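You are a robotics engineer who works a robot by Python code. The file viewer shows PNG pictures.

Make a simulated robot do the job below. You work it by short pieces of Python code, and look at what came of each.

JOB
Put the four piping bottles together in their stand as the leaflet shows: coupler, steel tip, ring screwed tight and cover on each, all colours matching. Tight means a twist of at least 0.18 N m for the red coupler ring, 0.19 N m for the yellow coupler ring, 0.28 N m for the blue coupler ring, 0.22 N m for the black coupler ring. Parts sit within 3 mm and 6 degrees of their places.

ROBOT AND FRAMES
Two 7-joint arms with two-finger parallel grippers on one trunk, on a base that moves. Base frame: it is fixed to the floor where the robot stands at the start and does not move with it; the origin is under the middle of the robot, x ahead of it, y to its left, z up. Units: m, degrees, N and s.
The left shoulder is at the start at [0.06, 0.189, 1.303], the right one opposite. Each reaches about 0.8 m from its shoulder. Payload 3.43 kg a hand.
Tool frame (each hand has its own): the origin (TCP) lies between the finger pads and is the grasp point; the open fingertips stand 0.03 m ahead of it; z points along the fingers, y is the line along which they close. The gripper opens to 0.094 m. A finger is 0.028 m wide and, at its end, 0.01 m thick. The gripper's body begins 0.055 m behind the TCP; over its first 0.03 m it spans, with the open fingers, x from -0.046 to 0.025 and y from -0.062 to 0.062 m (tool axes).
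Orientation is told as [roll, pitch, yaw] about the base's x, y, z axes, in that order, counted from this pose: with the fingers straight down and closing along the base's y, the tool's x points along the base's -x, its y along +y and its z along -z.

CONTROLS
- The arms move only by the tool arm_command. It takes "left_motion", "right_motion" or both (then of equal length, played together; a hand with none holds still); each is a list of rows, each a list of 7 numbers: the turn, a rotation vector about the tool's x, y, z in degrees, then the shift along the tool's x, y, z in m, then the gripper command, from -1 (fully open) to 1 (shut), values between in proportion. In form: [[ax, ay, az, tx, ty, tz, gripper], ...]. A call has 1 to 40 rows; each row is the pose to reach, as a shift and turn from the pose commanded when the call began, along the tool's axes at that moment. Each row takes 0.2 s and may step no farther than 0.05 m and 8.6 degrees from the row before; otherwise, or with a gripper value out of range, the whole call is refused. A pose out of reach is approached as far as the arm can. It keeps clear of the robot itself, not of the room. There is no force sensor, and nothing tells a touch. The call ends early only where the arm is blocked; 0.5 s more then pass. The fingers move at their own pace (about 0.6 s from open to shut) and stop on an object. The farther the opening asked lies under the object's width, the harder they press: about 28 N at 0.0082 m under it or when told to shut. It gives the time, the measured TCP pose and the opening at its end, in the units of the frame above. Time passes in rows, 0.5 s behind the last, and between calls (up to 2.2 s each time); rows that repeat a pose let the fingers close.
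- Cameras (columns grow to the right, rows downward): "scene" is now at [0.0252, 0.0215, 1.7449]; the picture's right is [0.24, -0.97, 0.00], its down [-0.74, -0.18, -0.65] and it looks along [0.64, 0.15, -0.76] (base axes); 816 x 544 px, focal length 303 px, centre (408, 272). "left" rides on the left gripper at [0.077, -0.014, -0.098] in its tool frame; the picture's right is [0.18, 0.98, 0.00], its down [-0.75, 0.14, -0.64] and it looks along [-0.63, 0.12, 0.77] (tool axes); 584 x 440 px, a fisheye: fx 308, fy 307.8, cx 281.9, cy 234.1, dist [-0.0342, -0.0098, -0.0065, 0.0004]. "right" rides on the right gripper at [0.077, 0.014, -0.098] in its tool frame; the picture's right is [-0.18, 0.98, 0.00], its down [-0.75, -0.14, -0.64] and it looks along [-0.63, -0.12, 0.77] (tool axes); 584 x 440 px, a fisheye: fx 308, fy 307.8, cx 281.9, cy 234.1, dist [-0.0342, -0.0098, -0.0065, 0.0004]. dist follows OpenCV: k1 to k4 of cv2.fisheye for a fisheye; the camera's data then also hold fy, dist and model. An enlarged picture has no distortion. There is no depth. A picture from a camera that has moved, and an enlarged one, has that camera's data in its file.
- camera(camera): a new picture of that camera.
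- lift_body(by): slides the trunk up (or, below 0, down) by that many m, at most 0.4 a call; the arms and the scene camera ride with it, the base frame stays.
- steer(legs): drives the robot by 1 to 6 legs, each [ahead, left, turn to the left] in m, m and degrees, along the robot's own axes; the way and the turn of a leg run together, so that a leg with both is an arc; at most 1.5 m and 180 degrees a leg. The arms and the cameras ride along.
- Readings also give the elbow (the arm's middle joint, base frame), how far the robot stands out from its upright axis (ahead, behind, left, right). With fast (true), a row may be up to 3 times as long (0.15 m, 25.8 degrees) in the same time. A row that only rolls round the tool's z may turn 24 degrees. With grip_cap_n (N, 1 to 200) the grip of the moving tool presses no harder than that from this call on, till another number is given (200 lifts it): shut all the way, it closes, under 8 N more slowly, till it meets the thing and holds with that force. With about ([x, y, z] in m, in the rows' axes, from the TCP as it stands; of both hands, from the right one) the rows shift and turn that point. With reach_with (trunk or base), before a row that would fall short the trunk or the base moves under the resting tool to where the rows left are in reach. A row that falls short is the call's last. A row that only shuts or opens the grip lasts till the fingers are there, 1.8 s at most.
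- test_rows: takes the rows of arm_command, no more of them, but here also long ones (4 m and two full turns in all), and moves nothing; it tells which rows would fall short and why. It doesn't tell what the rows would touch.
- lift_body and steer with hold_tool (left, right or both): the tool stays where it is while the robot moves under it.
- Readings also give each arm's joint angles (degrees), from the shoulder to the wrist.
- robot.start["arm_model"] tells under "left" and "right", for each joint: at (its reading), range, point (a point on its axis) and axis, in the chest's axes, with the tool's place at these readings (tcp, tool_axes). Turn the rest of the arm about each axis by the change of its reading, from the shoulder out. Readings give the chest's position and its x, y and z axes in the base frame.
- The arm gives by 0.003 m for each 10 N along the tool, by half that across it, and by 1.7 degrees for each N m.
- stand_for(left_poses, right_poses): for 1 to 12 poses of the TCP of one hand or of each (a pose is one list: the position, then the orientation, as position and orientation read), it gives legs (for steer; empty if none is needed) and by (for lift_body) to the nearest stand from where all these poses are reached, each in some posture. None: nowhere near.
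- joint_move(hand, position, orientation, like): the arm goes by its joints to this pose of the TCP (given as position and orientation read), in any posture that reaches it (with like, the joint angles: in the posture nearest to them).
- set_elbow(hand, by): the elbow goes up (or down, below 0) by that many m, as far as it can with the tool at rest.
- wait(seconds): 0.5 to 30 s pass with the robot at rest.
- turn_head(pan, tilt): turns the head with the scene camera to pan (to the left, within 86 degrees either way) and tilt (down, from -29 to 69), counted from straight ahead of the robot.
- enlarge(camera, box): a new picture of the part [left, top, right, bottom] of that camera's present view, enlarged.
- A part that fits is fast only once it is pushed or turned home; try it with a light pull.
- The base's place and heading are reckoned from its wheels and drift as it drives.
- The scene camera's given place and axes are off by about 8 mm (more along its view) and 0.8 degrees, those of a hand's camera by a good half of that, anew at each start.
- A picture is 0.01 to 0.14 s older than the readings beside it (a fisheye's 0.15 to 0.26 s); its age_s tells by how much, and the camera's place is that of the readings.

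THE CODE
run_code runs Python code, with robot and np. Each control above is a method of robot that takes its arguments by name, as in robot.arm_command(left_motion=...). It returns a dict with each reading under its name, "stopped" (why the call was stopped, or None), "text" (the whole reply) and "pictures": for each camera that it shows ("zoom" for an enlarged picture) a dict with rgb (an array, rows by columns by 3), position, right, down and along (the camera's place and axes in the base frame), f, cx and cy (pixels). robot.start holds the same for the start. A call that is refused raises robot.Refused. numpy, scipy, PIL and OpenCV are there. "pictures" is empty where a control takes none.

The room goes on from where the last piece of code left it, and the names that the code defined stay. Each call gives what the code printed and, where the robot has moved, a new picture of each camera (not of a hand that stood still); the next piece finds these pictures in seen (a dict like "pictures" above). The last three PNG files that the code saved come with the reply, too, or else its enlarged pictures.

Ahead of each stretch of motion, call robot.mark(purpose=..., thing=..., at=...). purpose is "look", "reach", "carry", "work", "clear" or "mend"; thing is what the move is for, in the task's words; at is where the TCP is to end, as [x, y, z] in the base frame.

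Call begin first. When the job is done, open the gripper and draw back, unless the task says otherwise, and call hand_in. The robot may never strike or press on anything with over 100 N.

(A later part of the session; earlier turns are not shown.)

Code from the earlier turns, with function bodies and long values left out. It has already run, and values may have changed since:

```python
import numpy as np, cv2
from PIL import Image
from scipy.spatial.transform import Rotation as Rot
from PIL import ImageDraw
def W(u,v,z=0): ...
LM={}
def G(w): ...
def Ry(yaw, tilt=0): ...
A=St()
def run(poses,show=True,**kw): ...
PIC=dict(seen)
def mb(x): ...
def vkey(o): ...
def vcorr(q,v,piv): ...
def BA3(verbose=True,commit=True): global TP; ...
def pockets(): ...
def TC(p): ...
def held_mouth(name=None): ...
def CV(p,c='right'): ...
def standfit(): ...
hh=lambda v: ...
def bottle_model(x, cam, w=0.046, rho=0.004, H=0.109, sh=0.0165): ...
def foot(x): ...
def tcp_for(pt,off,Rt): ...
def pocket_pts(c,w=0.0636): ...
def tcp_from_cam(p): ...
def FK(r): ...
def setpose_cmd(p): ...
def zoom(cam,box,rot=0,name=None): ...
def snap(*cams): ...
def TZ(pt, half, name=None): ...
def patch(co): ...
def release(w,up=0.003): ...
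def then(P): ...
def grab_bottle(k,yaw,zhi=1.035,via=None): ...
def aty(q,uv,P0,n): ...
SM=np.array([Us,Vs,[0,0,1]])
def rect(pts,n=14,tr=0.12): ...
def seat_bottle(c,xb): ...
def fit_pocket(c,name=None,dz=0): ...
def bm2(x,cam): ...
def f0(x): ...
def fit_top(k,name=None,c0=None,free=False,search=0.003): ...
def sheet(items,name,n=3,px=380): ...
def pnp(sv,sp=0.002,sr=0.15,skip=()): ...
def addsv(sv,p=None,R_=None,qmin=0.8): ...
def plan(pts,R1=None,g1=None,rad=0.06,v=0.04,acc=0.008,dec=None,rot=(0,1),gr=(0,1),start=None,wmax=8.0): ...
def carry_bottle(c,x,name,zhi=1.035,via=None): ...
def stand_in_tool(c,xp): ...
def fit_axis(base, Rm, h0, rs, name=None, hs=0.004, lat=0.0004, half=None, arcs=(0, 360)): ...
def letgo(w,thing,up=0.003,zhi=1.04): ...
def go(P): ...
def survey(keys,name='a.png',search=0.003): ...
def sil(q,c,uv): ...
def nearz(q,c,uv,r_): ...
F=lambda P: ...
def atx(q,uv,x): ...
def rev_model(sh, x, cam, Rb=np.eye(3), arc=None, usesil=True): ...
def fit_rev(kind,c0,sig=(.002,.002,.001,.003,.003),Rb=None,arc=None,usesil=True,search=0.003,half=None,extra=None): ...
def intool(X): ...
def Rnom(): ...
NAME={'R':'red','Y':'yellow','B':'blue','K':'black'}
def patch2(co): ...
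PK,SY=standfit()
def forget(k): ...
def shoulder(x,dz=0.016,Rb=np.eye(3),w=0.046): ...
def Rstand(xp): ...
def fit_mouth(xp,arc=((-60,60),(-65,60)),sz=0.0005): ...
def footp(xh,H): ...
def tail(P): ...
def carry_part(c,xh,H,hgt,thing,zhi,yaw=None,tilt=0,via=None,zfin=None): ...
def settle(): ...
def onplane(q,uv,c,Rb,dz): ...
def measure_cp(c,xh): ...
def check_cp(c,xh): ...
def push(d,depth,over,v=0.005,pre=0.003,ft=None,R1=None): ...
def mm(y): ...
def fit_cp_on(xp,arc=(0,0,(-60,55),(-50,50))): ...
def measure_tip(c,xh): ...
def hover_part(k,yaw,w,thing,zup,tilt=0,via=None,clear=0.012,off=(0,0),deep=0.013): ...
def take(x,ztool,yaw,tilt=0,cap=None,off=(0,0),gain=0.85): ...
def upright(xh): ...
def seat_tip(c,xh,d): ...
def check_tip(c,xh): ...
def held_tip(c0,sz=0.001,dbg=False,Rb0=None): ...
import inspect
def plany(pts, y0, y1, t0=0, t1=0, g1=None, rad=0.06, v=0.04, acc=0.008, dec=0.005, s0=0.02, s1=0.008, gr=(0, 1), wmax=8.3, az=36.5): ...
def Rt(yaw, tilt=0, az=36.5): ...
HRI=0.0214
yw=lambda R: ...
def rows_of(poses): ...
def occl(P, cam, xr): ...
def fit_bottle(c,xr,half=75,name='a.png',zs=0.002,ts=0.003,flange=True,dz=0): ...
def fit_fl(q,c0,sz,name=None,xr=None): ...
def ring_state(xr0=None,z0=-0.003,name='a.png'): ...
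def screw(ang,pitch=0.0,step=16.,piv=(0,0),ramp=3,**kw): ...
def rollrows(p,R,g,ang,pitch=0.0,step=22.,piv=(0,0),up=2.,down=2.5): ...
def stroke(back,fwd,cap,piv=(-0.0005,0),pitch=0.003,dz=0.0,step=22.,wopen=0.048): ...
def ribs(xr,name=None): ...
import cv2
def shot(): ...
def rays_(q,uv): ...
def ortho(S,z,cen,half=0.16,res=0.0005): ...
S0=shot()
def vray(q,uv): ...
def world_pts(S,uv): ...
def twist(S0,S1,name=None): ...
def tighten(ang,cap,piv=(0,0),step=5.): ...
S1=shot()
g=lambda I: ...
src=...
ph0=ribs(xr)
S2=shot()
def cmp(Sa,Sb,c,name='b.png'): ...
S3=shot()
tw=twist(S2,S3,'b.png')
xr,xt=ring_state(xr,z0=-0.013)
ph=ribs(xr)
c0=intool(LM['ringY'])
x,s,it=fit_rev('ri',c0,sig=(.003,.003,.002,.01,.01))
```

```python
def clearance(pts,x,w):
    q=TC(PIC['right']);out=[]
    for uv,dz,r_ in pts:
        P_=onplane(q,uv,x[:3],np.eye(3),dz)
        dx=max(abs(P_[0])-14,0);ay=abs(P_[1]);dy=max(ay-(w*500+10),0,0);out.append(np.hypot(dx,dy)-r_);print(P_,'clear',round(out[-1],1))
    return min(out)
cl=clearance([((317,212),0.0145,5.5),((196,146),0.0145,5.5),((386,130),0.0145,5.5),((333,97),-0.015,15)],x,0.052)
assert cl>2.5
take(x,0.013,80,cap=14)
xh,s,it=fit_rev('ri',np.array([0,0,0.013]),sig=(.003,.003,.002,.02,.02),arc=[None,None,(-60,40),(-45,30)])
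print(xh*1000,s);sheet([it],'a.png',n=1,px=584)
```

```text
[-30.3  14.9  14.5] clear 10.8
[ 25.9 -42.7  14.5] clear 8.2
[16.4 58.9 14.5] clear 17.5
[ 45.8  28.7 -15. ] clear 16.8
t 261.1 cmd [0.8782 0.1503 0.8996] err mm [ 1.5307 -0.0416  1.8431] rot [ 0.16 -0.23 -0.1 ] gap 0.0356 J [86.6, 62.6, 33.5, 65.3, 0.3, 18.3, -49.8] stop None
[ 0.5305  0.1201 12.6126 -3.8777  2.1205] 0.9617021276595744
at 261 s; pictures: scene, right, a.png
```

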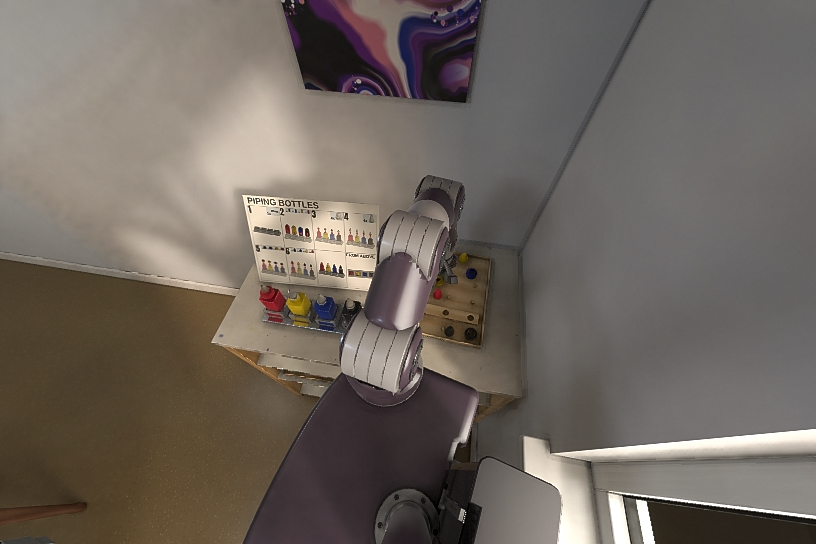

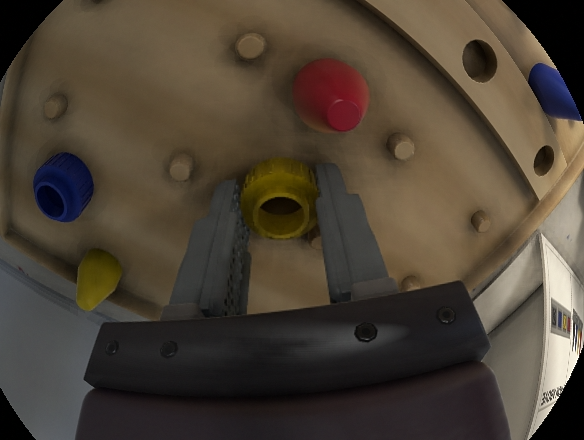

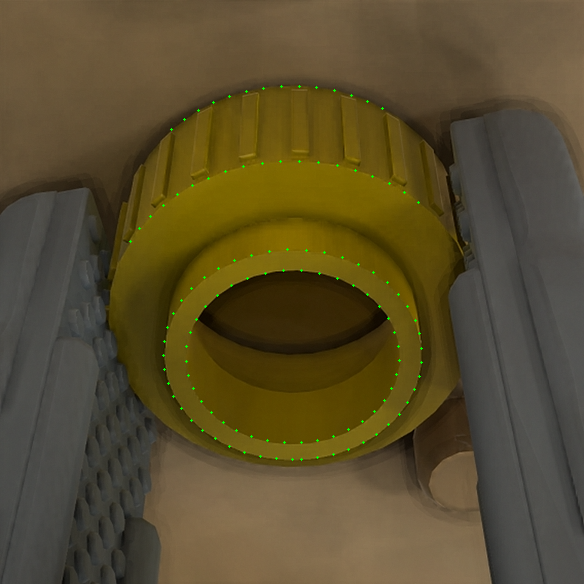

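```python
def azim(p): return np.degrees(np.arctan2(p[1]+0.062,p[0]-0.5225))
def carry_ring(c,xh,y0,via,YW=None,t0=0):
    YW=YW or round(azim(PK[c])+159.);ft=xh[:3]+[0,0,HRI];t1=tcp_for(PK[c]+[0,0,0.119],ft,Ry(YW))
    P=tail(plany([np.r_[A.p[:2],A.p[2]+0.08]]+via+[np.r_[t1[:2],1.085],t1],y0,YW,t0=t0,rad=[0.03]+[0.09]*len(via)+[0.02]));print(len(P),YW)
    robot.mark(purpose='carry',thing=NAME[c]+' coupler ring onto the '+NAME[c]+' bottle',at=[float(t1[0]),float(t1[1]),1.015])
    go(P);settle();return YW
def aim_ring(c):
    xr,s,it=fit_rev('ri',np.array([0,0,0.0125]),sig=(.003,.003,.002,.02,.02),arc=[None,None,(-60,40),(-45,30)]);print('ring',xr*1000,s)
    xb,s=fit_bottle(c,xr,flange=False)
    z=TZ(xb[:3]+[0.003,0,-0.016],30);xf=fit_fl(TC(z),xb[:3]+[-0.001,-0.0004,-0.0175],0.002,'b.png',xr)
    return xr,xb,xf
YW=carry_ring('Y',xh,80,[W(0.36,0.65,1.085)])
xr,xb,xf=aim_ring('Y')
```

```text
33 257
t 267.7 cmd [0.4694 0.3365 1.0594] err mm [-1.1039 -2.1856  0.2302] rot [0.  0.  0.1] gap 0.0355 J [19.8, 33.3, 33.7, 86.6, 0.3, 26.2, -160.0] stop None
ring [ 0.6104  0.0665 12.4916 -5.2711  3.1305] 0.9574468085106383
shoulder in tool [ 1.4099 -0.4894 89.0626] vs model [ 0.8794 -0.6094 -3.25  ] rot [-0.0254  0.0054 -0.54  ] 0.94 84
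flange [ 1.5516 -1.0082 69.6304] 0.7
at 268 s; pictures: scene, right, a.png, b.png
```

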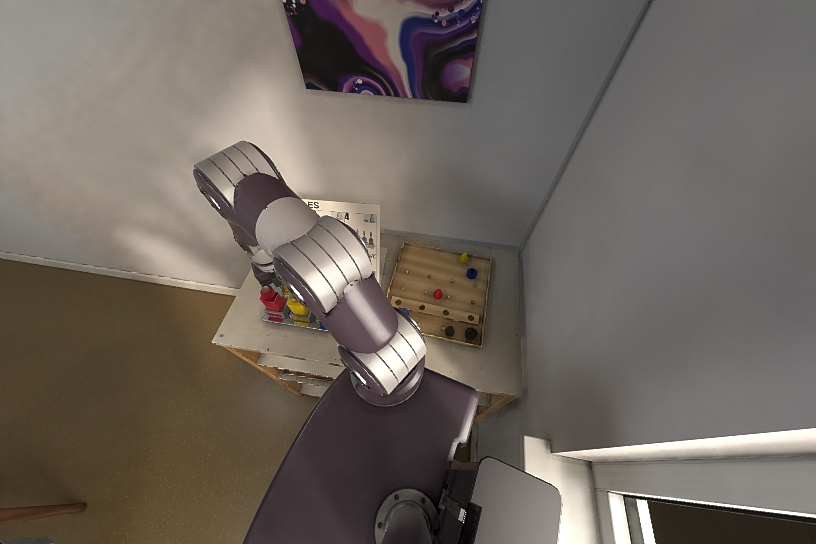

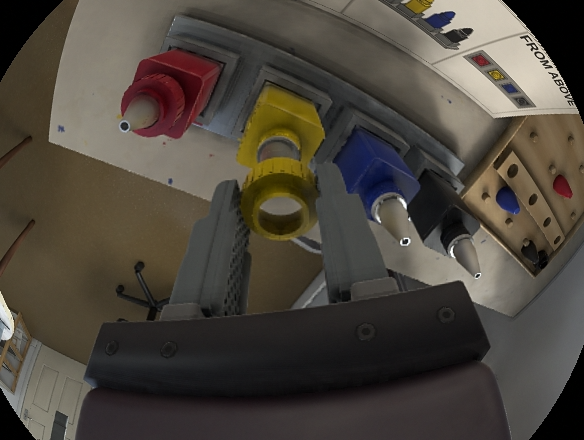

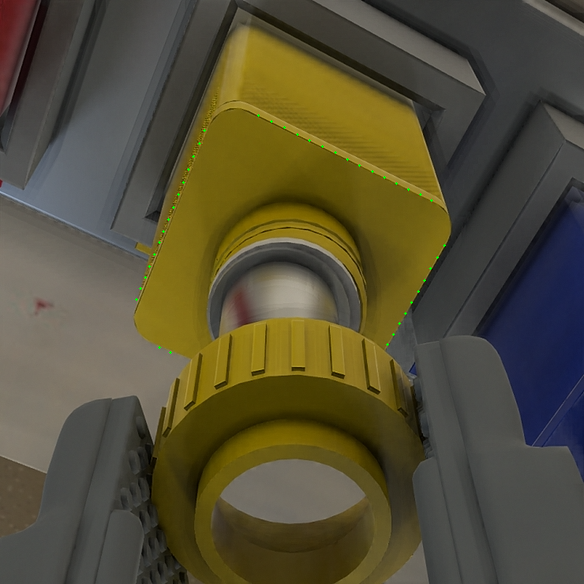

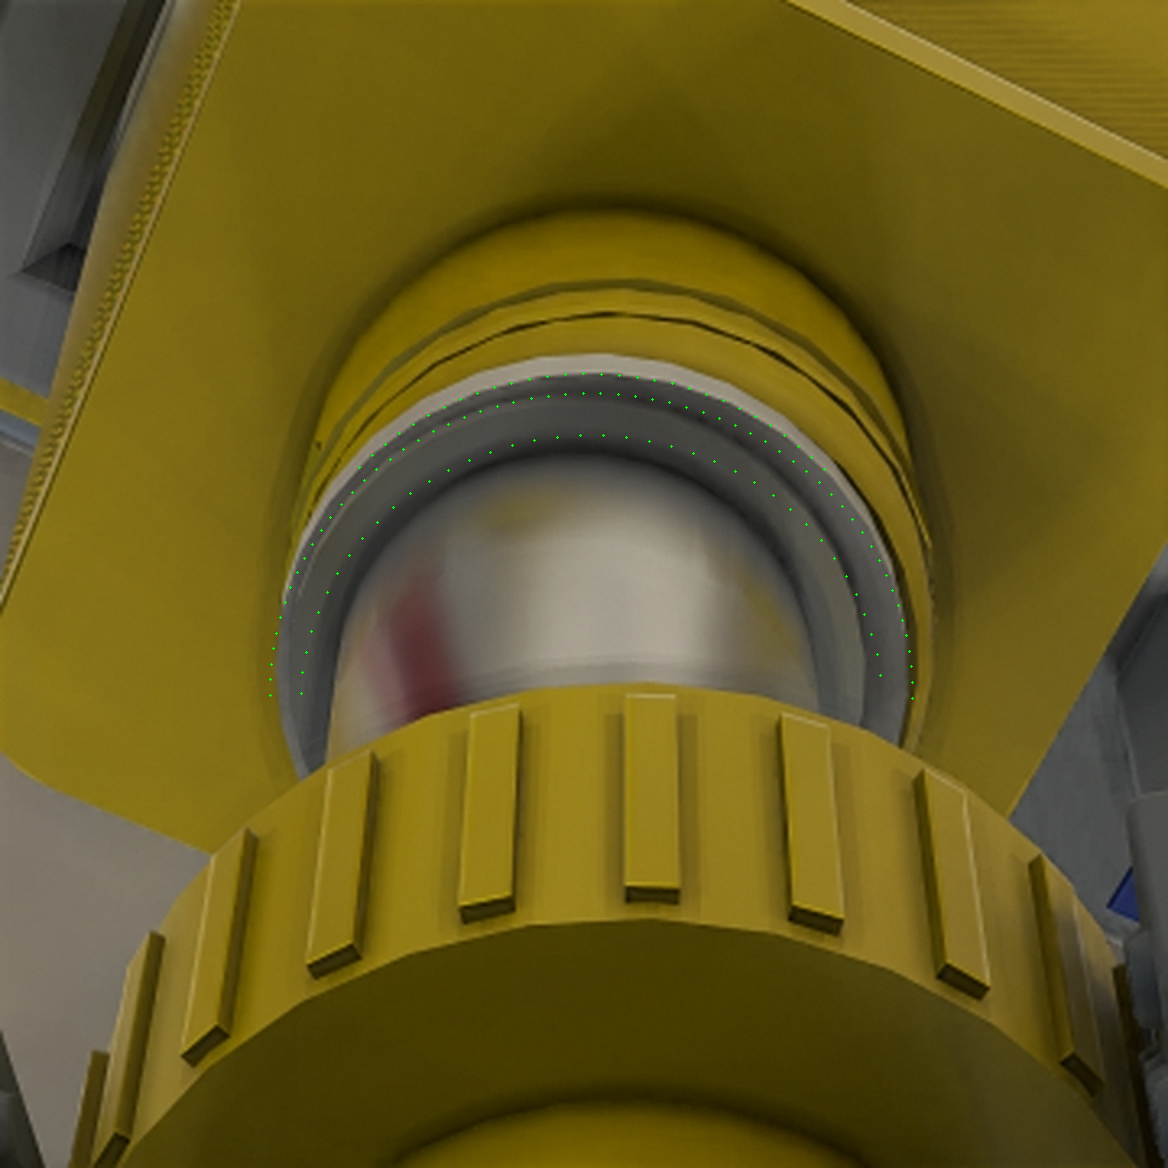

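```python
def set_and_turn(c,xr,dxy,ang=325,zb=0.9836,pre=0.0028):
    dw=A.R@np.r_[dxy,0];p0=A.p+np.r_[dw[:2],0];zt=zb+xr[2]+HRI-pre
    P=plan([p0+[0,0,-0.012],np.r_[p0[:2],zt]],v=0.009,acc=0.003,dec=0.002,rad=0.004);go(P)
    xr,xt=ring_state(xr,name=None)
    robot.mark(purpose='work',thing='screw the '+NAME[c]+' coupler ring tight',at=[float(A.p[0]),float(A.p[1]),float(A.p[2]-0.006)])
    ph0=ribs(xr)
    P=rollrows(A.p,A.R,1.0,ang,0.0015,20,(xr[0],0),3,2.5);go(P)
    xr,xt=ring_state(xr,z0=-0.005);print('slip',(ph0-ribs(xr)+7.5)%15-7.5)
    return xr
xr=set_and_turn('Y',xr,(0.0001,-0.0006))
```

```text
t 270.1 cmd [0.4688 0.3367 1.0147] err mm [-0.0418 -0.718   3.6084] rot [ 0.1  -0.02  0.1 ] gap 0.0355 J [19.7, 39.5, 35.0, 82.9, 0.3, 22.3, -159.9] stop None
ring [  0.2   -0.04  13.01 -11.46  21.53] 0.96 tip [-1.39 -1.1  -1.09] 1.0 out by size 14.1 out if centred 16.01 dy -0.74
rib phase 0.72
t 274.3 cmd [0.469  0.3367 1.0133] err mm [-1.7628 -0.1276  4.1626] rot [-0.02 -0.22  0.  ] gap 0.0355 J [19.5, 39.7, 35.7, 82.0, -0.6, 22.4, 166.0] stop None
ring [ 0.34  0.06 12.86 -3.78 10.75] 0.97 tip [-0.23 -0.65 -4.41] 0.99 out by size 17.27 out if centred 17.93 dy -0.59
rib phase -0.22
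slip 0.9412769545700321
at 274 s; pictures: scene, right, a.png
```

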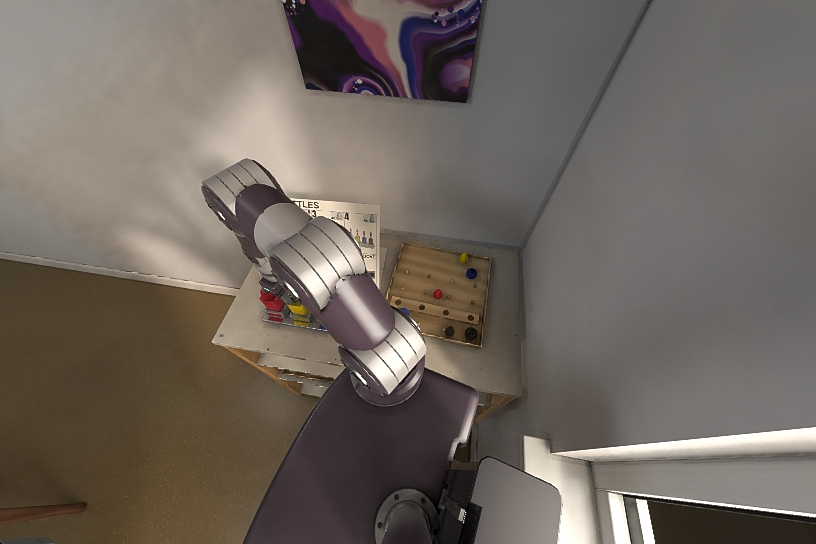

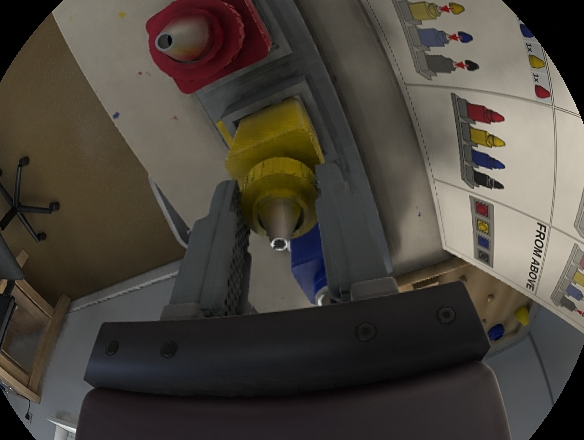

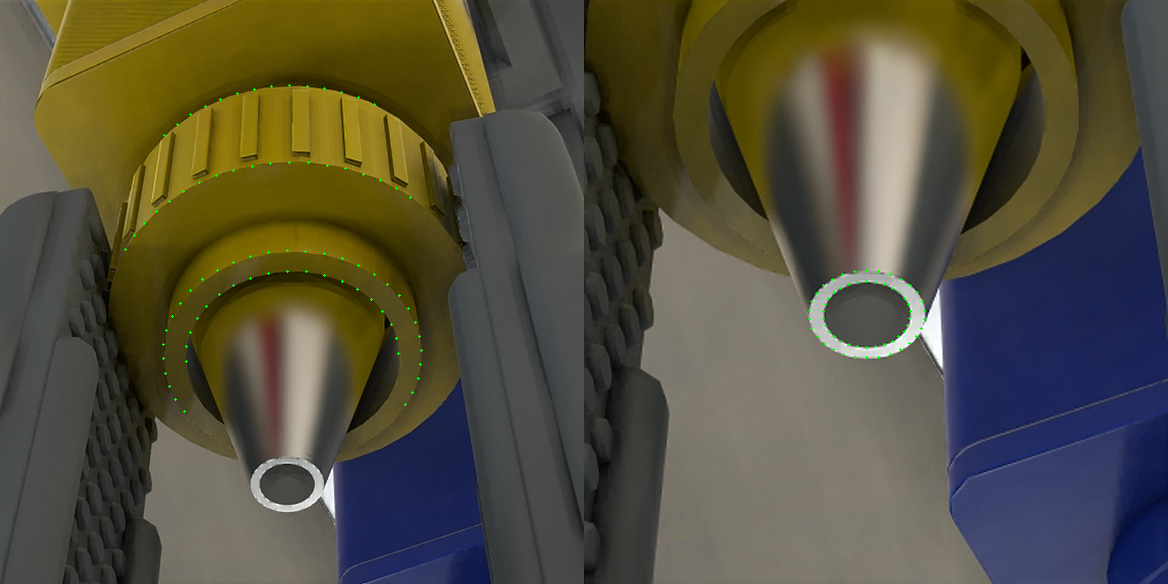

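```python
def sweep(xr,back,fwd,cap,dz,z0):
    ph0=ribs(xr);stroke(back,fwd,cap,dz=dz,piv=(0,0))
    xr,xt=ring_state(xr,z0=z0);ph=ribs(xr);sl=((ph0+back-ph)+7.5)%15-7.5;print('slip mod 15',sl);return xr,(xr[2]-xt[2])*1000,sl
xr,out,sl=sweep(xr,326,326,7,0.0015,-0.008)
assert 19<out<21.2
xr,out,sl=sweep(xr,326,326,7,0.0003,-0.011)
```

```text
rib phase -0.15
35
t 283.0 cmd [0.469  0.3367 1.0121] err mm [-0.5628 -2.4276  1.8792] rot [ 0.34 -0.3  -0.1 ] gap 0.0362 J [19.4, 39.8, 36.0, 82.0, -0.8, 21.8, 166.6] stop None
ring [  0.65  -0.05  12.34 -11.71  11.  ] 0.98 tip [ 0.01 -0.85 -7.7 ] 1.0 out by size 20.04 out if centred 20.77 dy -0.67
rib phase -3.66
slip mod 15 -0.49557864574563837
rib phase -3.69
35
t 291.8 cmd [0.469  0.3367 1.0097] err mm [0.3372 0.0724 1.0959] rot [ 0.24 -0.33 -0.  ] gap 0.0367 J [19.5, 40.3, 36.1, 81.7, -0.6, 21.6, 166.2] stop None
ring [ 0.83 -0.01 12.   -5.11  4.66] 0.95 tip [  0.62  -0.7  -11.18] 0.99 out by size 23.18 out if centred 23.41 dy -0.65
rib phase 6.5
slip mod 15 0.8133376964269132
at 292 s; pictures: scene, right, a.png
```

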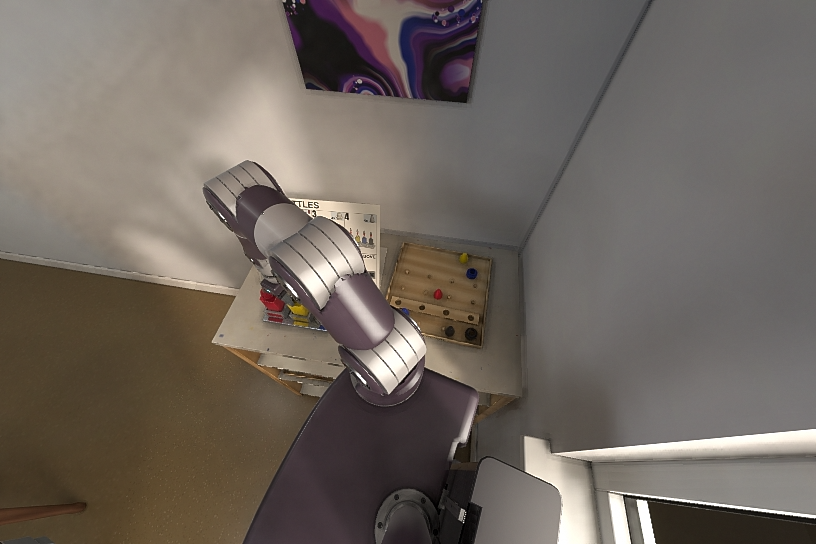

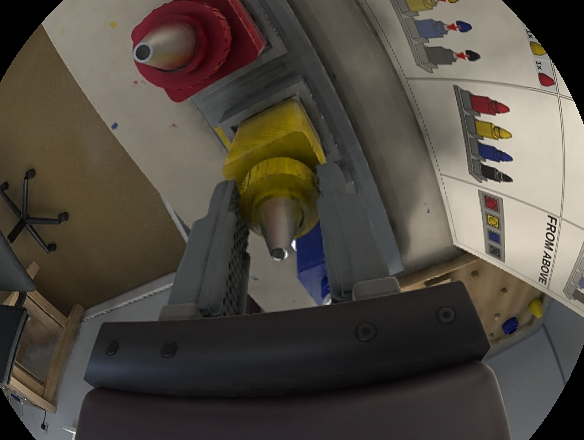

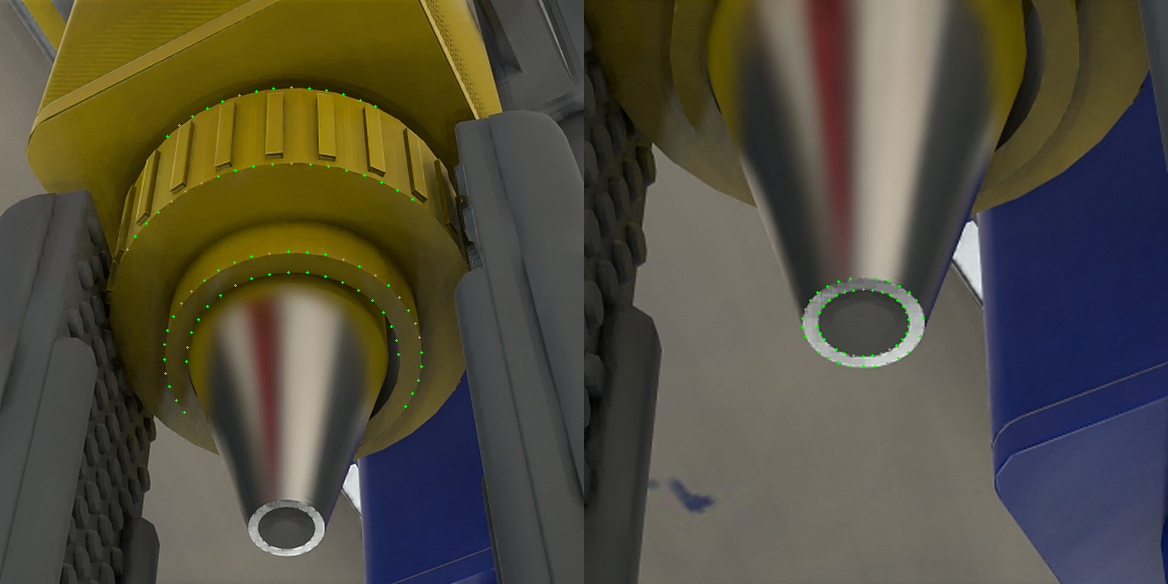

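```python
def lag():
    J=A.r['right_joint angles'];return J
J0=lag();print(J0)
xr,out,sl=sweep(xr,200,100,10,0.0003,-0.012)
S0=shot()
```

```text
[19.5, 40.3, 36.1, 81.7, -0.6, 21.6, 166.2]
rib phase 6.49
19
t 297.3 cmd [0.469  0.3367 1.0092] err mm [0.0372 0.2724 1.8292] rot [0.2  0.24 0.1 ] gap 0.0367 J [19.7, 40.4, 35.8, 81.9, 0.5, 21.6, 64.8] stop None
ring [-0.19  0.08 12.95  2.66 -3.88] 0.87 tip [  0.24  -0.06 -10.97] 0.95 out by size 23.92 out if centred 23.45 dy -0.22
rib phase -3.28
slip mod 15 -0.22412558393594395
at 297 s; pictures: scene, right, a.png
```

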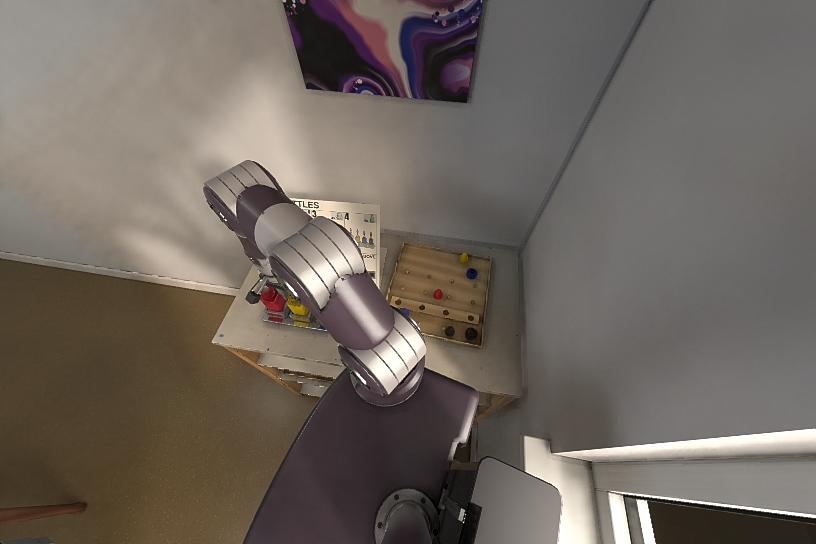

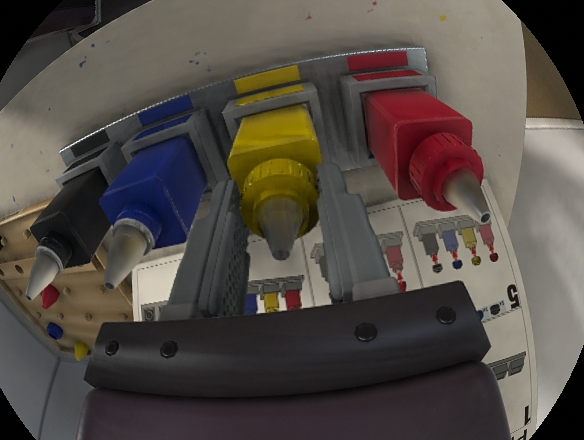

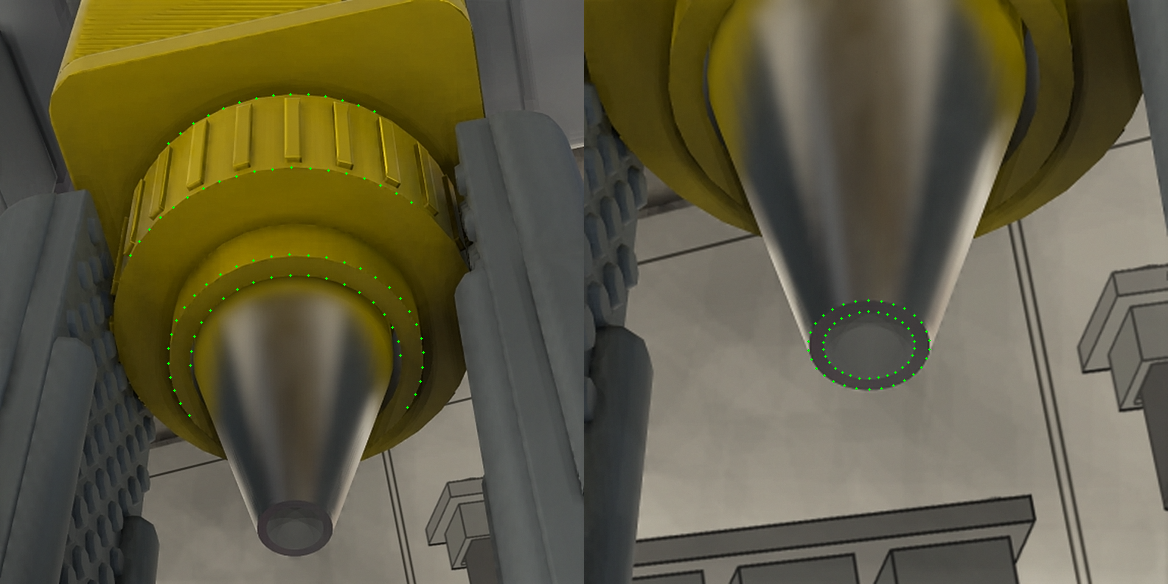

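```python
AM=robot.start['arm_model']['right'];print(type(AM), AM if not isinstance(AM,dict) else {k:(v if k!='joints' else v[:2]) for k,v in AM.items()})
```

```text
<class 'dict'> {'at': [-29.83, 11.93, 11.84, 115.5, -0.03, 40.7, 29.85], 'range': [[-129.0, 129.0], [-18.0, 155.0], [-26.0, 95.0], [2.0, 147.0], [-164.0, 164.0], [-115.0, 55.0], [-172.0, 172.0]], 'point': [[0.058, -0.1899, -0.0997], [0.0579, -0.19, 0.0003], [0.0861, -0.1738, 0.1557], [0.1689, -0.1263, 0.2872], [0.2407, -0.0851, 0.2444], [0.3451, -0.0252, 0.1053], [0.3452, -0.0252, 0.0353]], 'axis': [[0.0016, 0.0009, -1.0], [-0.4975, 0.8675, -0.0001], [-0.4975, 0.8675, -0.0001], [-0.4975, 0.8675, -0.0001], [0.5673, 0.3253, -0.7566], [-0.4979, 0.8673, -0.0004], [0.0023, 0.0008, -1.0]], 'slides': [False, False, False, False, False, False, False], 'tcp': [0.3455, -0.0251, -0.0997], 'tool_axes': [[-1.0, -0.0001, -0.0023], [-0.0001, 1.0, 0.0008], [0.0023, 0.0008, -1.0]]}
at 297 s; pictures: none, as the robot has not moved
```

```python
def FK(r):
    J=r['right_joint angles'];R=np.eye(3);t=np.zeros(3)
    for a,a0,pt,ax in zip(J,AM['at'],AM['point'],AM['axis']):
        ax=np.array(ax)/np.linalg.norm(ax);Ri=Rot.from_rotvec(ax*np.radians(a-a0)).as_matrix();t=t+R@(np.array(pt)-Ri@pt);R=R@Ri
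    Cc=np.array(r['chest axes']).T;Rt_=Rot.from_matrix(np.array(AM['tool_axes']).T).as_matrix()
    return np.array(r['chest position'])+Cc@(R@AM['tcp']+t),Rot.from_matrix(Cc).as_matrix()@R@Rt_
def give(r=None,R=None):
    p,Rm=FK(r or A.r);return Rot.from_matrix(Rm@(A.R if R is None else R).T).as_rotvec(degrees=True)
for p_,R_,g_,r_,_ in A.log[-26:]:
    p,Rm=FK(r_);print(r_['clock'],round(g_,1),((p-p_)*1000).round(1),give(r_,R_).round(2),r_['right_joint angles'][6])
```

```text
188.5 0.5 [ 3.  -1.2  2.4] [ 0.14 -0.06  0.12] 36.0
192.1 1.0 [ 3.  -1.2  2.6] [0.25 0.18 0.21] 35.6
195.8 1.0 [ 2.4 -1.7  1.7] [ 0.23  0.15 -0.01] 62.6
198.0 1.0 [ 3.3 -0.7  4. ] [ 0.42  0.1  -0.12] 66.0
198.7 0.3 [ 2.7 -0.7  2.3] [ 0.39  0.11 -0.02] 66.0
203.4 -0.2 [ 2.7 -2.1 -0. ] [-0.08  0.21  0.02] -6.1
206.5 1.0 [ 2.4 -1.8 -0.6] [-0.08 -0.02  0.08] -5.8
214.6 1.0 [ 2.  -1.3  2.8] [ 0.29 -0.16  0.03] -158.9
217.1 1.0 [3.5 0.3 9.5] [ 0.53 -0.26 -0.02] -158.3
218.7 1 [ 1.2 -1.9  5.4] [ 0.3   0.04 -0.1 ] -158.9
221.0 1 [ 0.9 -2.5  4.6] [ 0.34 -0.14  0.55] -39.2
224.3 1 [ 1.4 -1.1  2.3] [ 0.18 -0.03  0.28] 164.9
233.0 1.0 [ 1.3 -1.6  0.4] [ 0.25  0.04 -0.1 ] 165.2
241.6 1.0 [ 2.3 -0.2  0.6] [ 0.15 -0.04 -0.02] 165.2
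248.2 1.0 [ 2.6 -0.9  1. ] [ 0.31 -0.23  0.21] -22.6
249.6 1.0 [ 2.5 -0.7  0.2] [ 0.33 -0.    0.38] -11.2
251.0 1.0 [ 2.7 -0.2  1.1] [0.44 0.03 0.78] 2.4
251.5 -0.1 [ 2.6 -1.5  0.5] [ 0.26 -0.03  0.18] 3.0
257.9 -0.1 [ 2.7 -2.2  0.6] [ 0.05 -0.2   0.3 ] -49.6
261.1 1.0 [ 2.8 -1.7  1.3] [ 0.22 -0.09  0.03] -49.8
267.7 1.0 [ 0.7 -1.7  1.2] [0.13 0.19 0.05] -160.0
270.1 1.0 [ 1.4 -1.3  6. ] [0.28 0.19 0.04] -159.9
274.3 1.0 [ 1.1 -0.9  4.1] [ 0.22 -0.16  0.17] 166.0
283.0 1.0 [-0.5 -2.   3.8] [ 0.4  -0.19 -0.15] 166.6
291.8 1.0 [ 1.2 -2.2  1.8] [ 0.27 -0.14 -0.02] 166.2
297.3 1.0 [ 1.  -2.1  2.7] [0.22 0.26 0.15] 64.8
at 297 s; pictures: none, as the robot has not moved
```

```python
def tight_step(c,xr,ang,S,cap=200):
    ph0=ribs(xr);tighten(ang,cap,step=7.);S2=shot()
    xr,xt=ring_state(xr,z0=-0.012,name=None);ph=ribs(xr);print('slip',((ph0-ph)+1)%15-1,'give',give().round(2));cmp(S,S2,c)
    return xr,S2
xr,S1=tight_step('Y',xr,24,S0)
```

```text
rib phase -3.28
t 298.9 cmd [0.469  0.3367 1.0092] err mm [-1.1628  1.3724  0.7292] rot [ 0.21 -0.07  0.7 ] gap 0.0359 J [19.7, 40.5, 35.8, 81.8, -0.1, 21.6, 88.8] stop None
ring [-0.26  0.13 12.74  1.92  5.1 ] 0.91 tip [ -0.53  -0.38 -10.75] 0.93 out by size 23.49 out if centred 23.78 dy -0.46
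rib phase -5.17
slip 1.8922596674687013 give [0.24 0.04 0.71]
at 299 s; pictures: scene, right, b.png
```

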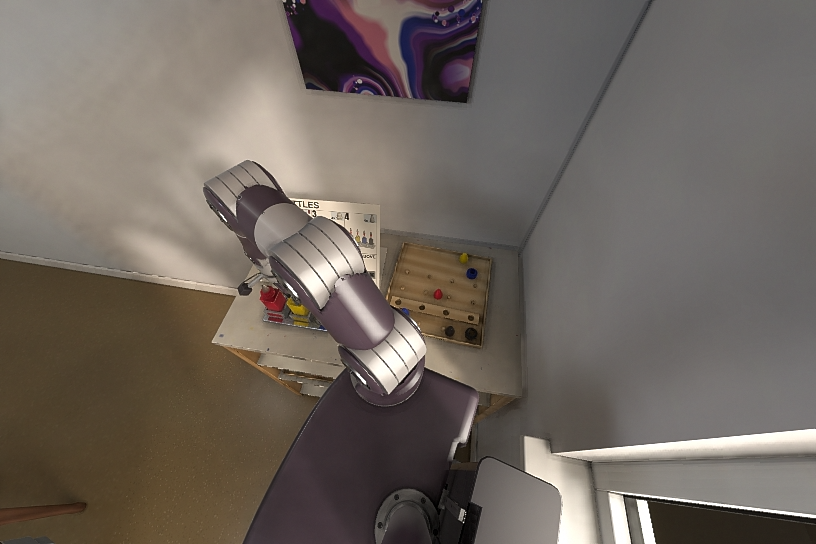

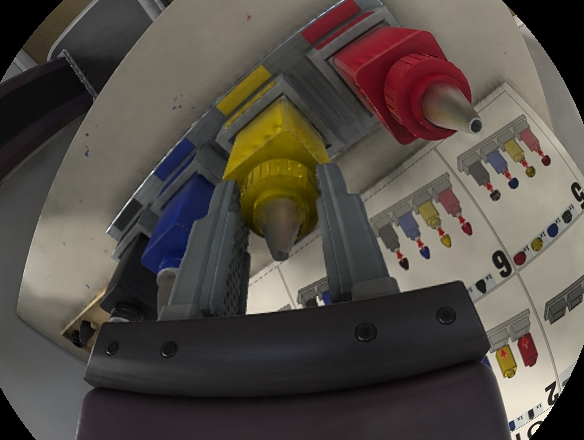

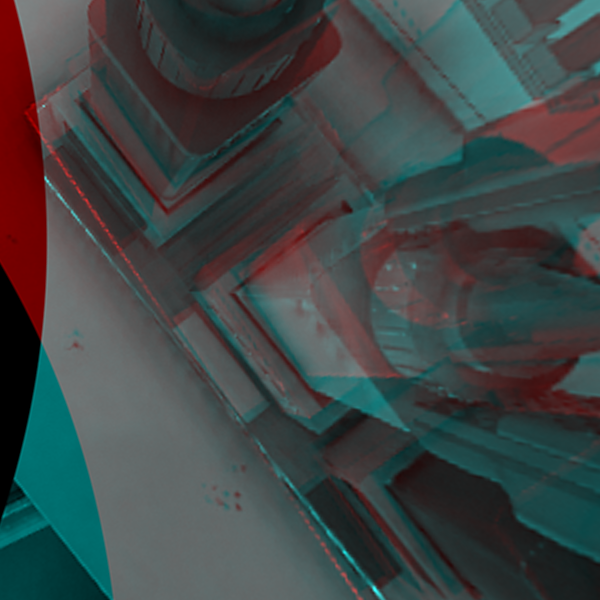

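```python
print(S0['q'].keys(), PIC['right']['age_s'])
S2=shot();print(PIC['right']['age_s']);twist(S1,S2)
robot.wait(seconds=0.5);S3=shot();twist(S2,S3)
ims=[]
for S in (S0,S3):
    I=Image.fromarray(ortho(S,0.8742,PK['Y'],0.2,0.0006));d_=ImageDraw.Draw(I)
    for k in 'RYBK':
        for cs in ([24,-46.7],[-24,-46.7],[24,-34.7],[-24,-34.7]):
            X=PK[k]+SM.T@np.r_[np.array(cs)/1000,0];u=((X[0]-PK['Y'][0]+0.2)/0.0006,(0.2-(X[1]-PK['Y'][1]))/0.0006);d_.ellipse([u[0]-2,u[1]-2,u[0]+2,u[1]+2],fill=(0,255,0))
    ims.append(np.array(I))
Image.fromarray(np.hstack(ims)).save('a.png')
```

```text
dict_keys(['position', 'right', 'down', 'along', 'f', 'cx', 'cy', 'fy', 'dist', 'model', 'age_s', 'tp', 'tR', 'rgb']) 0.241
0.241
hand moved vs order: mm [-0.01 -0.01 -0.01] deg [ 0.001 -0.003 -0.002] +- 0.012 n 49 [ 5 11 33] med res 0.01
hand moved vs order: mm [ 0.21 -0.25  0.02] deg [ 0.109  0.037 -0.82 ] +- 0.024 n 51 [ 5 11 35] med res 0.06
at 299 s; pictures: scene, a.png
```

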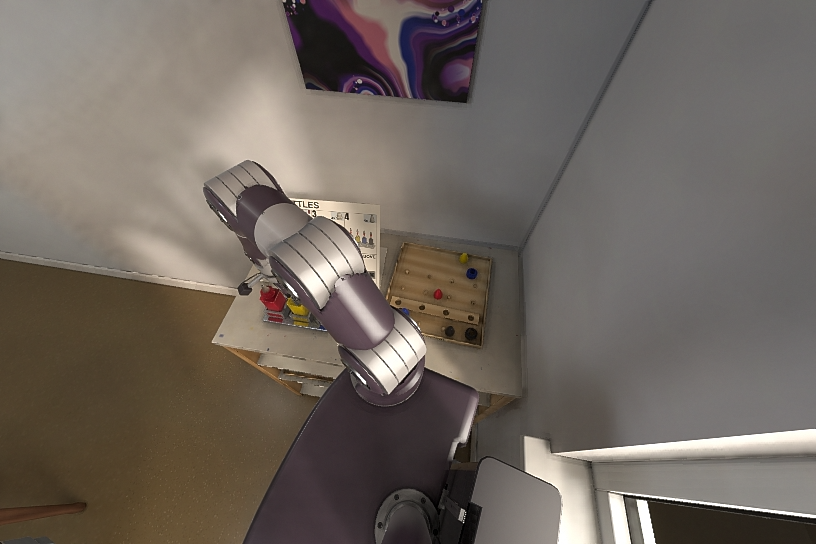

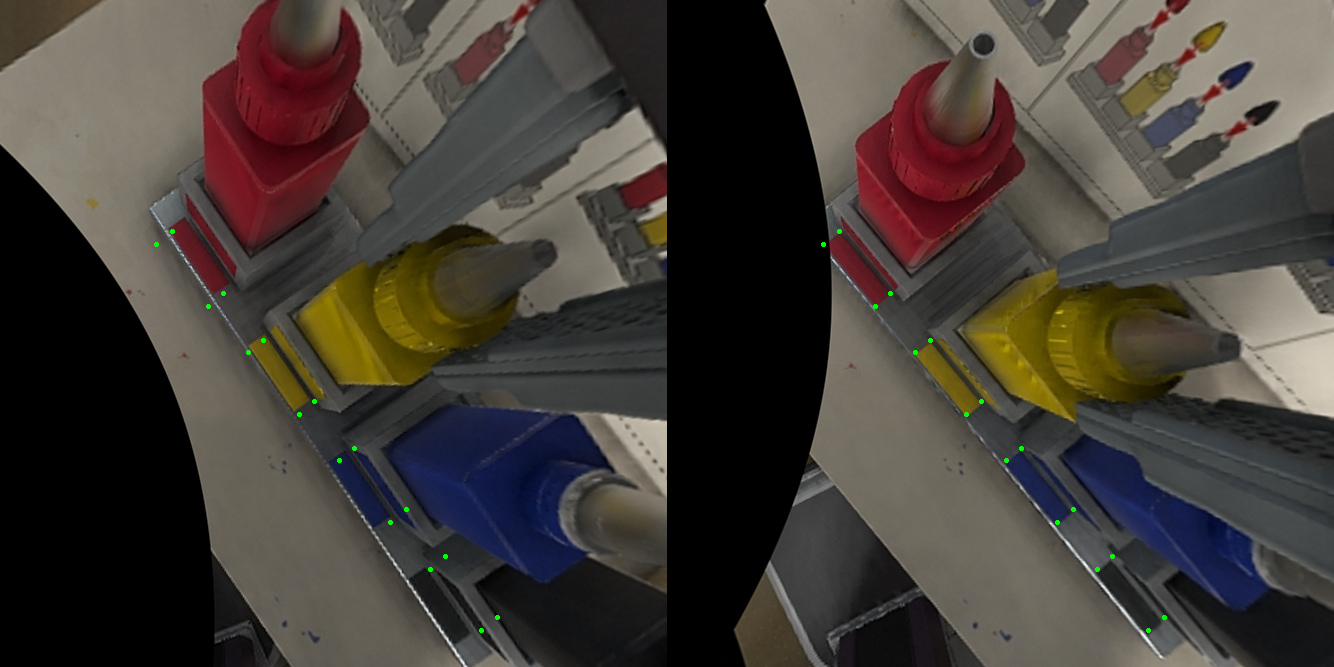

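```python
def release_ring(c,S):
    robot.mark(purpose='clear',thing=NAME[c]+' coupler ring',at=[float(A.p[0]),float(A.p[1]),1.075])
    g0=give()[2];run([(A.p,A.R,G(0.05))]);S4=shot();tw=twist(S,S4);print('torque by pictures',round(-tw/1.7,2),'by joints',round((g0-give()[2])/1.7,2));return S4
S4=release_ring('Y',S3)
xr,xt=ring_state(xr,z0=-0.012);ph=ribs(xr)
```

```text
t 300.7 cmd [0.469  0.3367 1.0092] err mm [-0.4628  0.6724  1.2292] rot [ 0.3   0.04 -0.1 ] gap 0.0501 J [19.7, 40.7, 35.8, 81.7, -0.1, 21.6, 89.5] stop None
hand moved vs order: mm [ 0.03 -0.37 -0.49] deg [-0.037  0.066 -0.499] +- 0.02 n 55 [ 5 11 39] med res 0.03
torque by pictures 0.29 by joints 0.41
ring [-1.02  0.42 12.57 -0.51 12.48] 0.89 tip [ -1.59  -0.08 -10.96] 0.91 out by size 23.53 out if centred 24.14 dy -0.39
rib phase -5.99
at 301 s; pictures: scene, right, a.png
```

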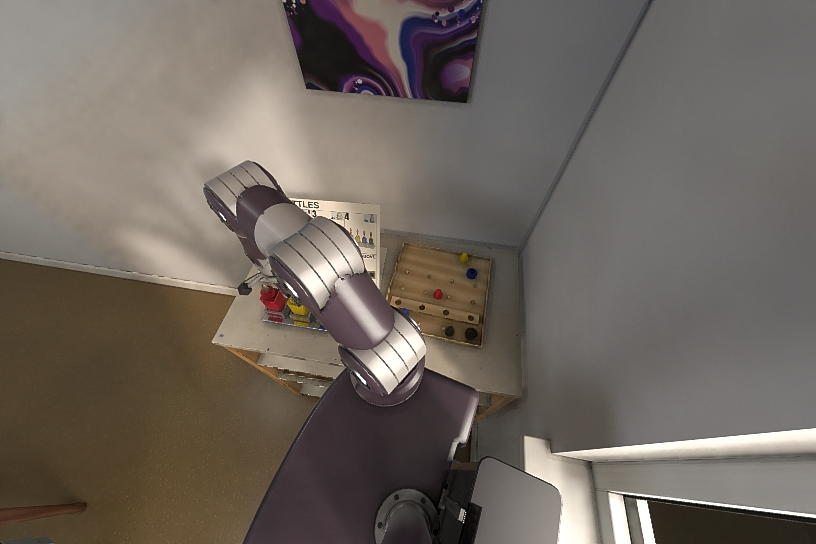

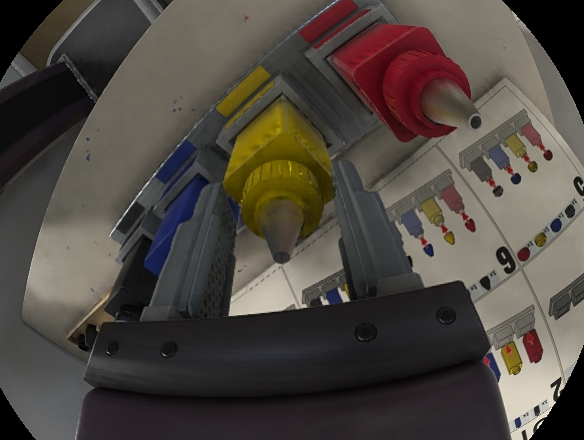

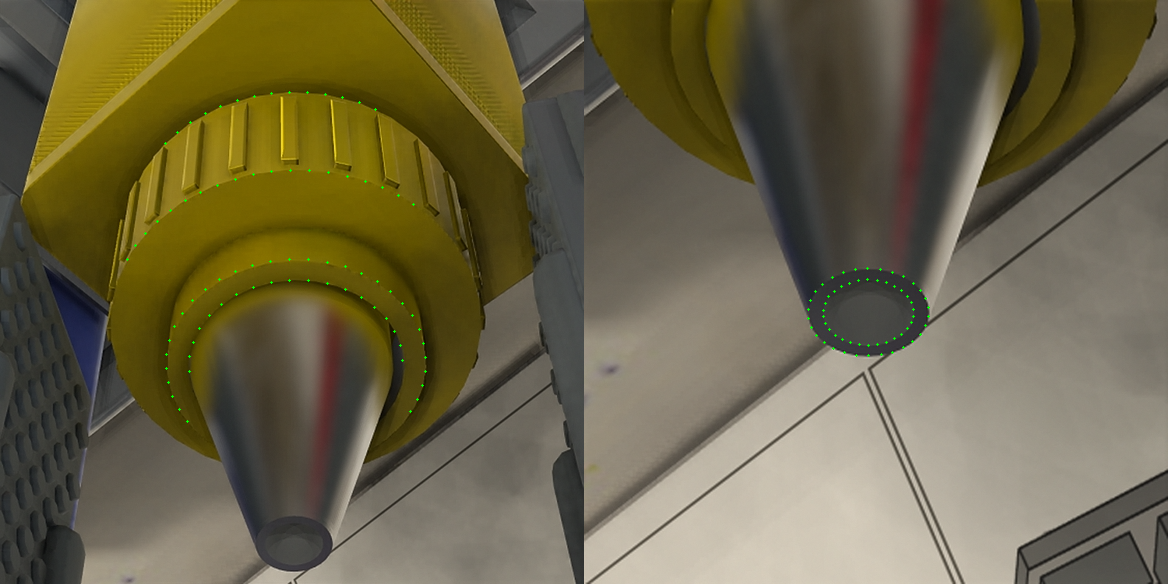

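```python
hover_part('ringB',85,0.052,'blue coupler ring',1.075,via=[W(0.36,0.64,1.075)],clear=0.012,deep=0.018)
settle()
c0=intool(LM['ringB'])
x,s,it=fit_rev('ri',c0,sig=(.003,.003,.002,.01,.01))
print(x*1000,s, A.p+A.R@x[:3])
sheet([it],'a.png',n=1,px=584)
```

```text
t 307.0 cmd [0.9895 0.093  0.9275] err mm [ 0.684   0.5209 -0.5286] rot [ 0.02  0.2  -0.1 ] gap 0.0514 J [98.9, 72.4, 21.3, 50.7, 0.1, 35.6, -66.8] stop None
[-0.214   1.1329 39.9773 -1.3251  7.6249] 0.939068100358423 [0.9884 0.0933 0.8876]
at 307 s; pictures: scene, right, a.png
```

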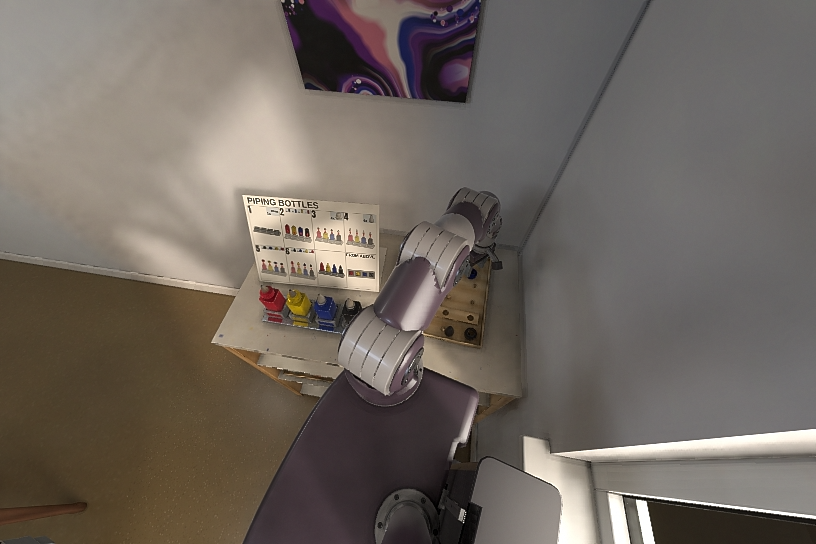

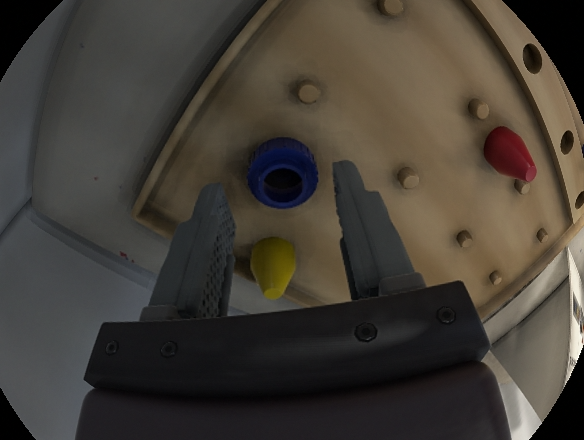

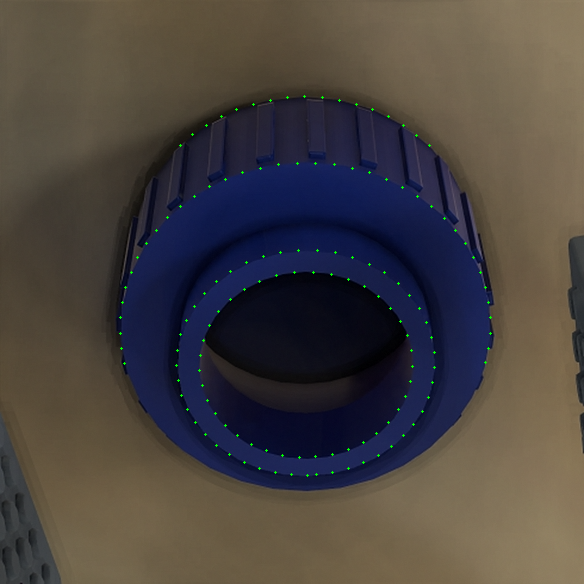

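```python
cl=clearance([((309,93),0.0145,5.5),((408,179),0.0145,5.5),((157,179),0.0105,0),((180,140),0.0105,0),((200,110),0.0105,0),((143,205),0.0105,0)],x,0.052)
assert cl>3
take(x,0.013,85,cap=14)
xh,s,it=fit_rev('ri',np.array([0,0,0.013]),sig=(.003,.003,.002,.02,.02),arc=[None,None,(-60,40),(-45,30)])
print(xh*1000,s);sheet([it],'a.png',n=1,px=584)
```

```text
[41.9 21.  14.5] clear 22.4
[-15.8  71.9  14.5] clear 30.4
[ 14.3 -69.9  10.5] clear 33.9
[ 33.1 -48.   10.5] clear 22.6
[ 45.9 -32.6  10.5] clear 31.9
[ -0.1 -86.8  10.5] clear 50.8
t 310.0 cmd [0.9886 0.0932 0.9006] err mm [ 0.3275 -0.2442  2.0487] rot [ 0.01  0.1  -0.1 ] gap 0.0359 J [98.8, 77.5, 20.2, 47.2, 0.1, 35.1, -66.7] stop None
[ 0.0118  0.1065 13.8388 -7.3225 12.6399] 0.9319148936170212
at 310 s; pictures: scene, right, a.png
```

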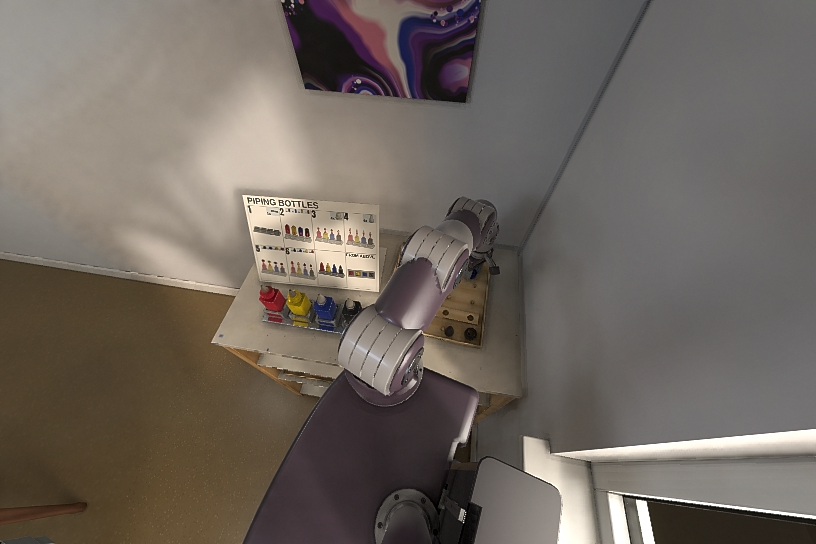

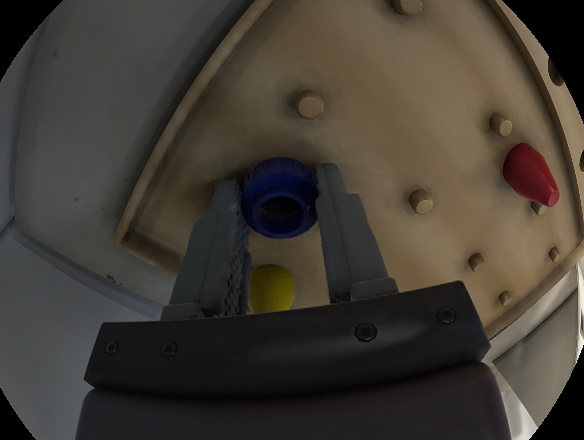

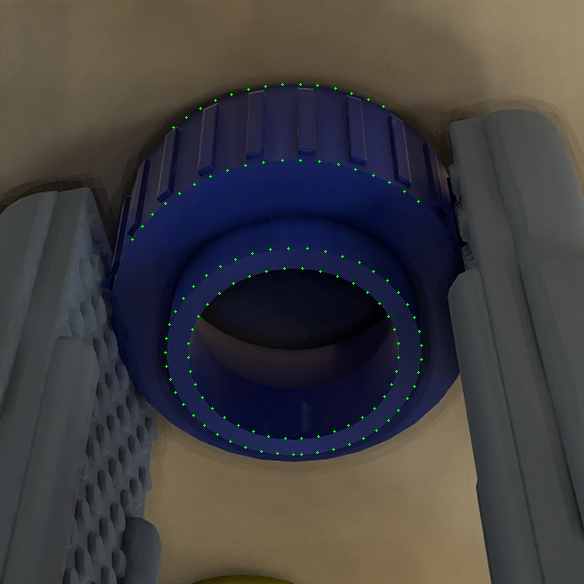

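```python
YW=carry_ring('B',xh,85,[W(0.38,0.66,1.085)])
xr,xb,xf=aim_ring('B')
```

```text
30 249
t 316.9 cmd [0.5243 0.2722 1.0606] err mm [ 0.9465 -1.2592 -0.096 ] rot [-0.17 -0.15  0.  ] gap 0.0359 J [27.8, 23.1, 40.4, 99.6, -0.6, 17.0, -159.0] stop None
ring [ 0.0245  0.0889 13.8322 -3.5573 12.0988] 0.9702127659574468
shoulder in tool [ 0.5682 -1.0248 91.6683] vs model [ 0.5564 -1.1313 -1.8705] rot [-0.0017 -0.0002 -0.1077] 0.96 83
flange [-0.0767 -1.8319 72.2838] 0.71
at 317 s; pictures: scene, right, a.png, b.png
```

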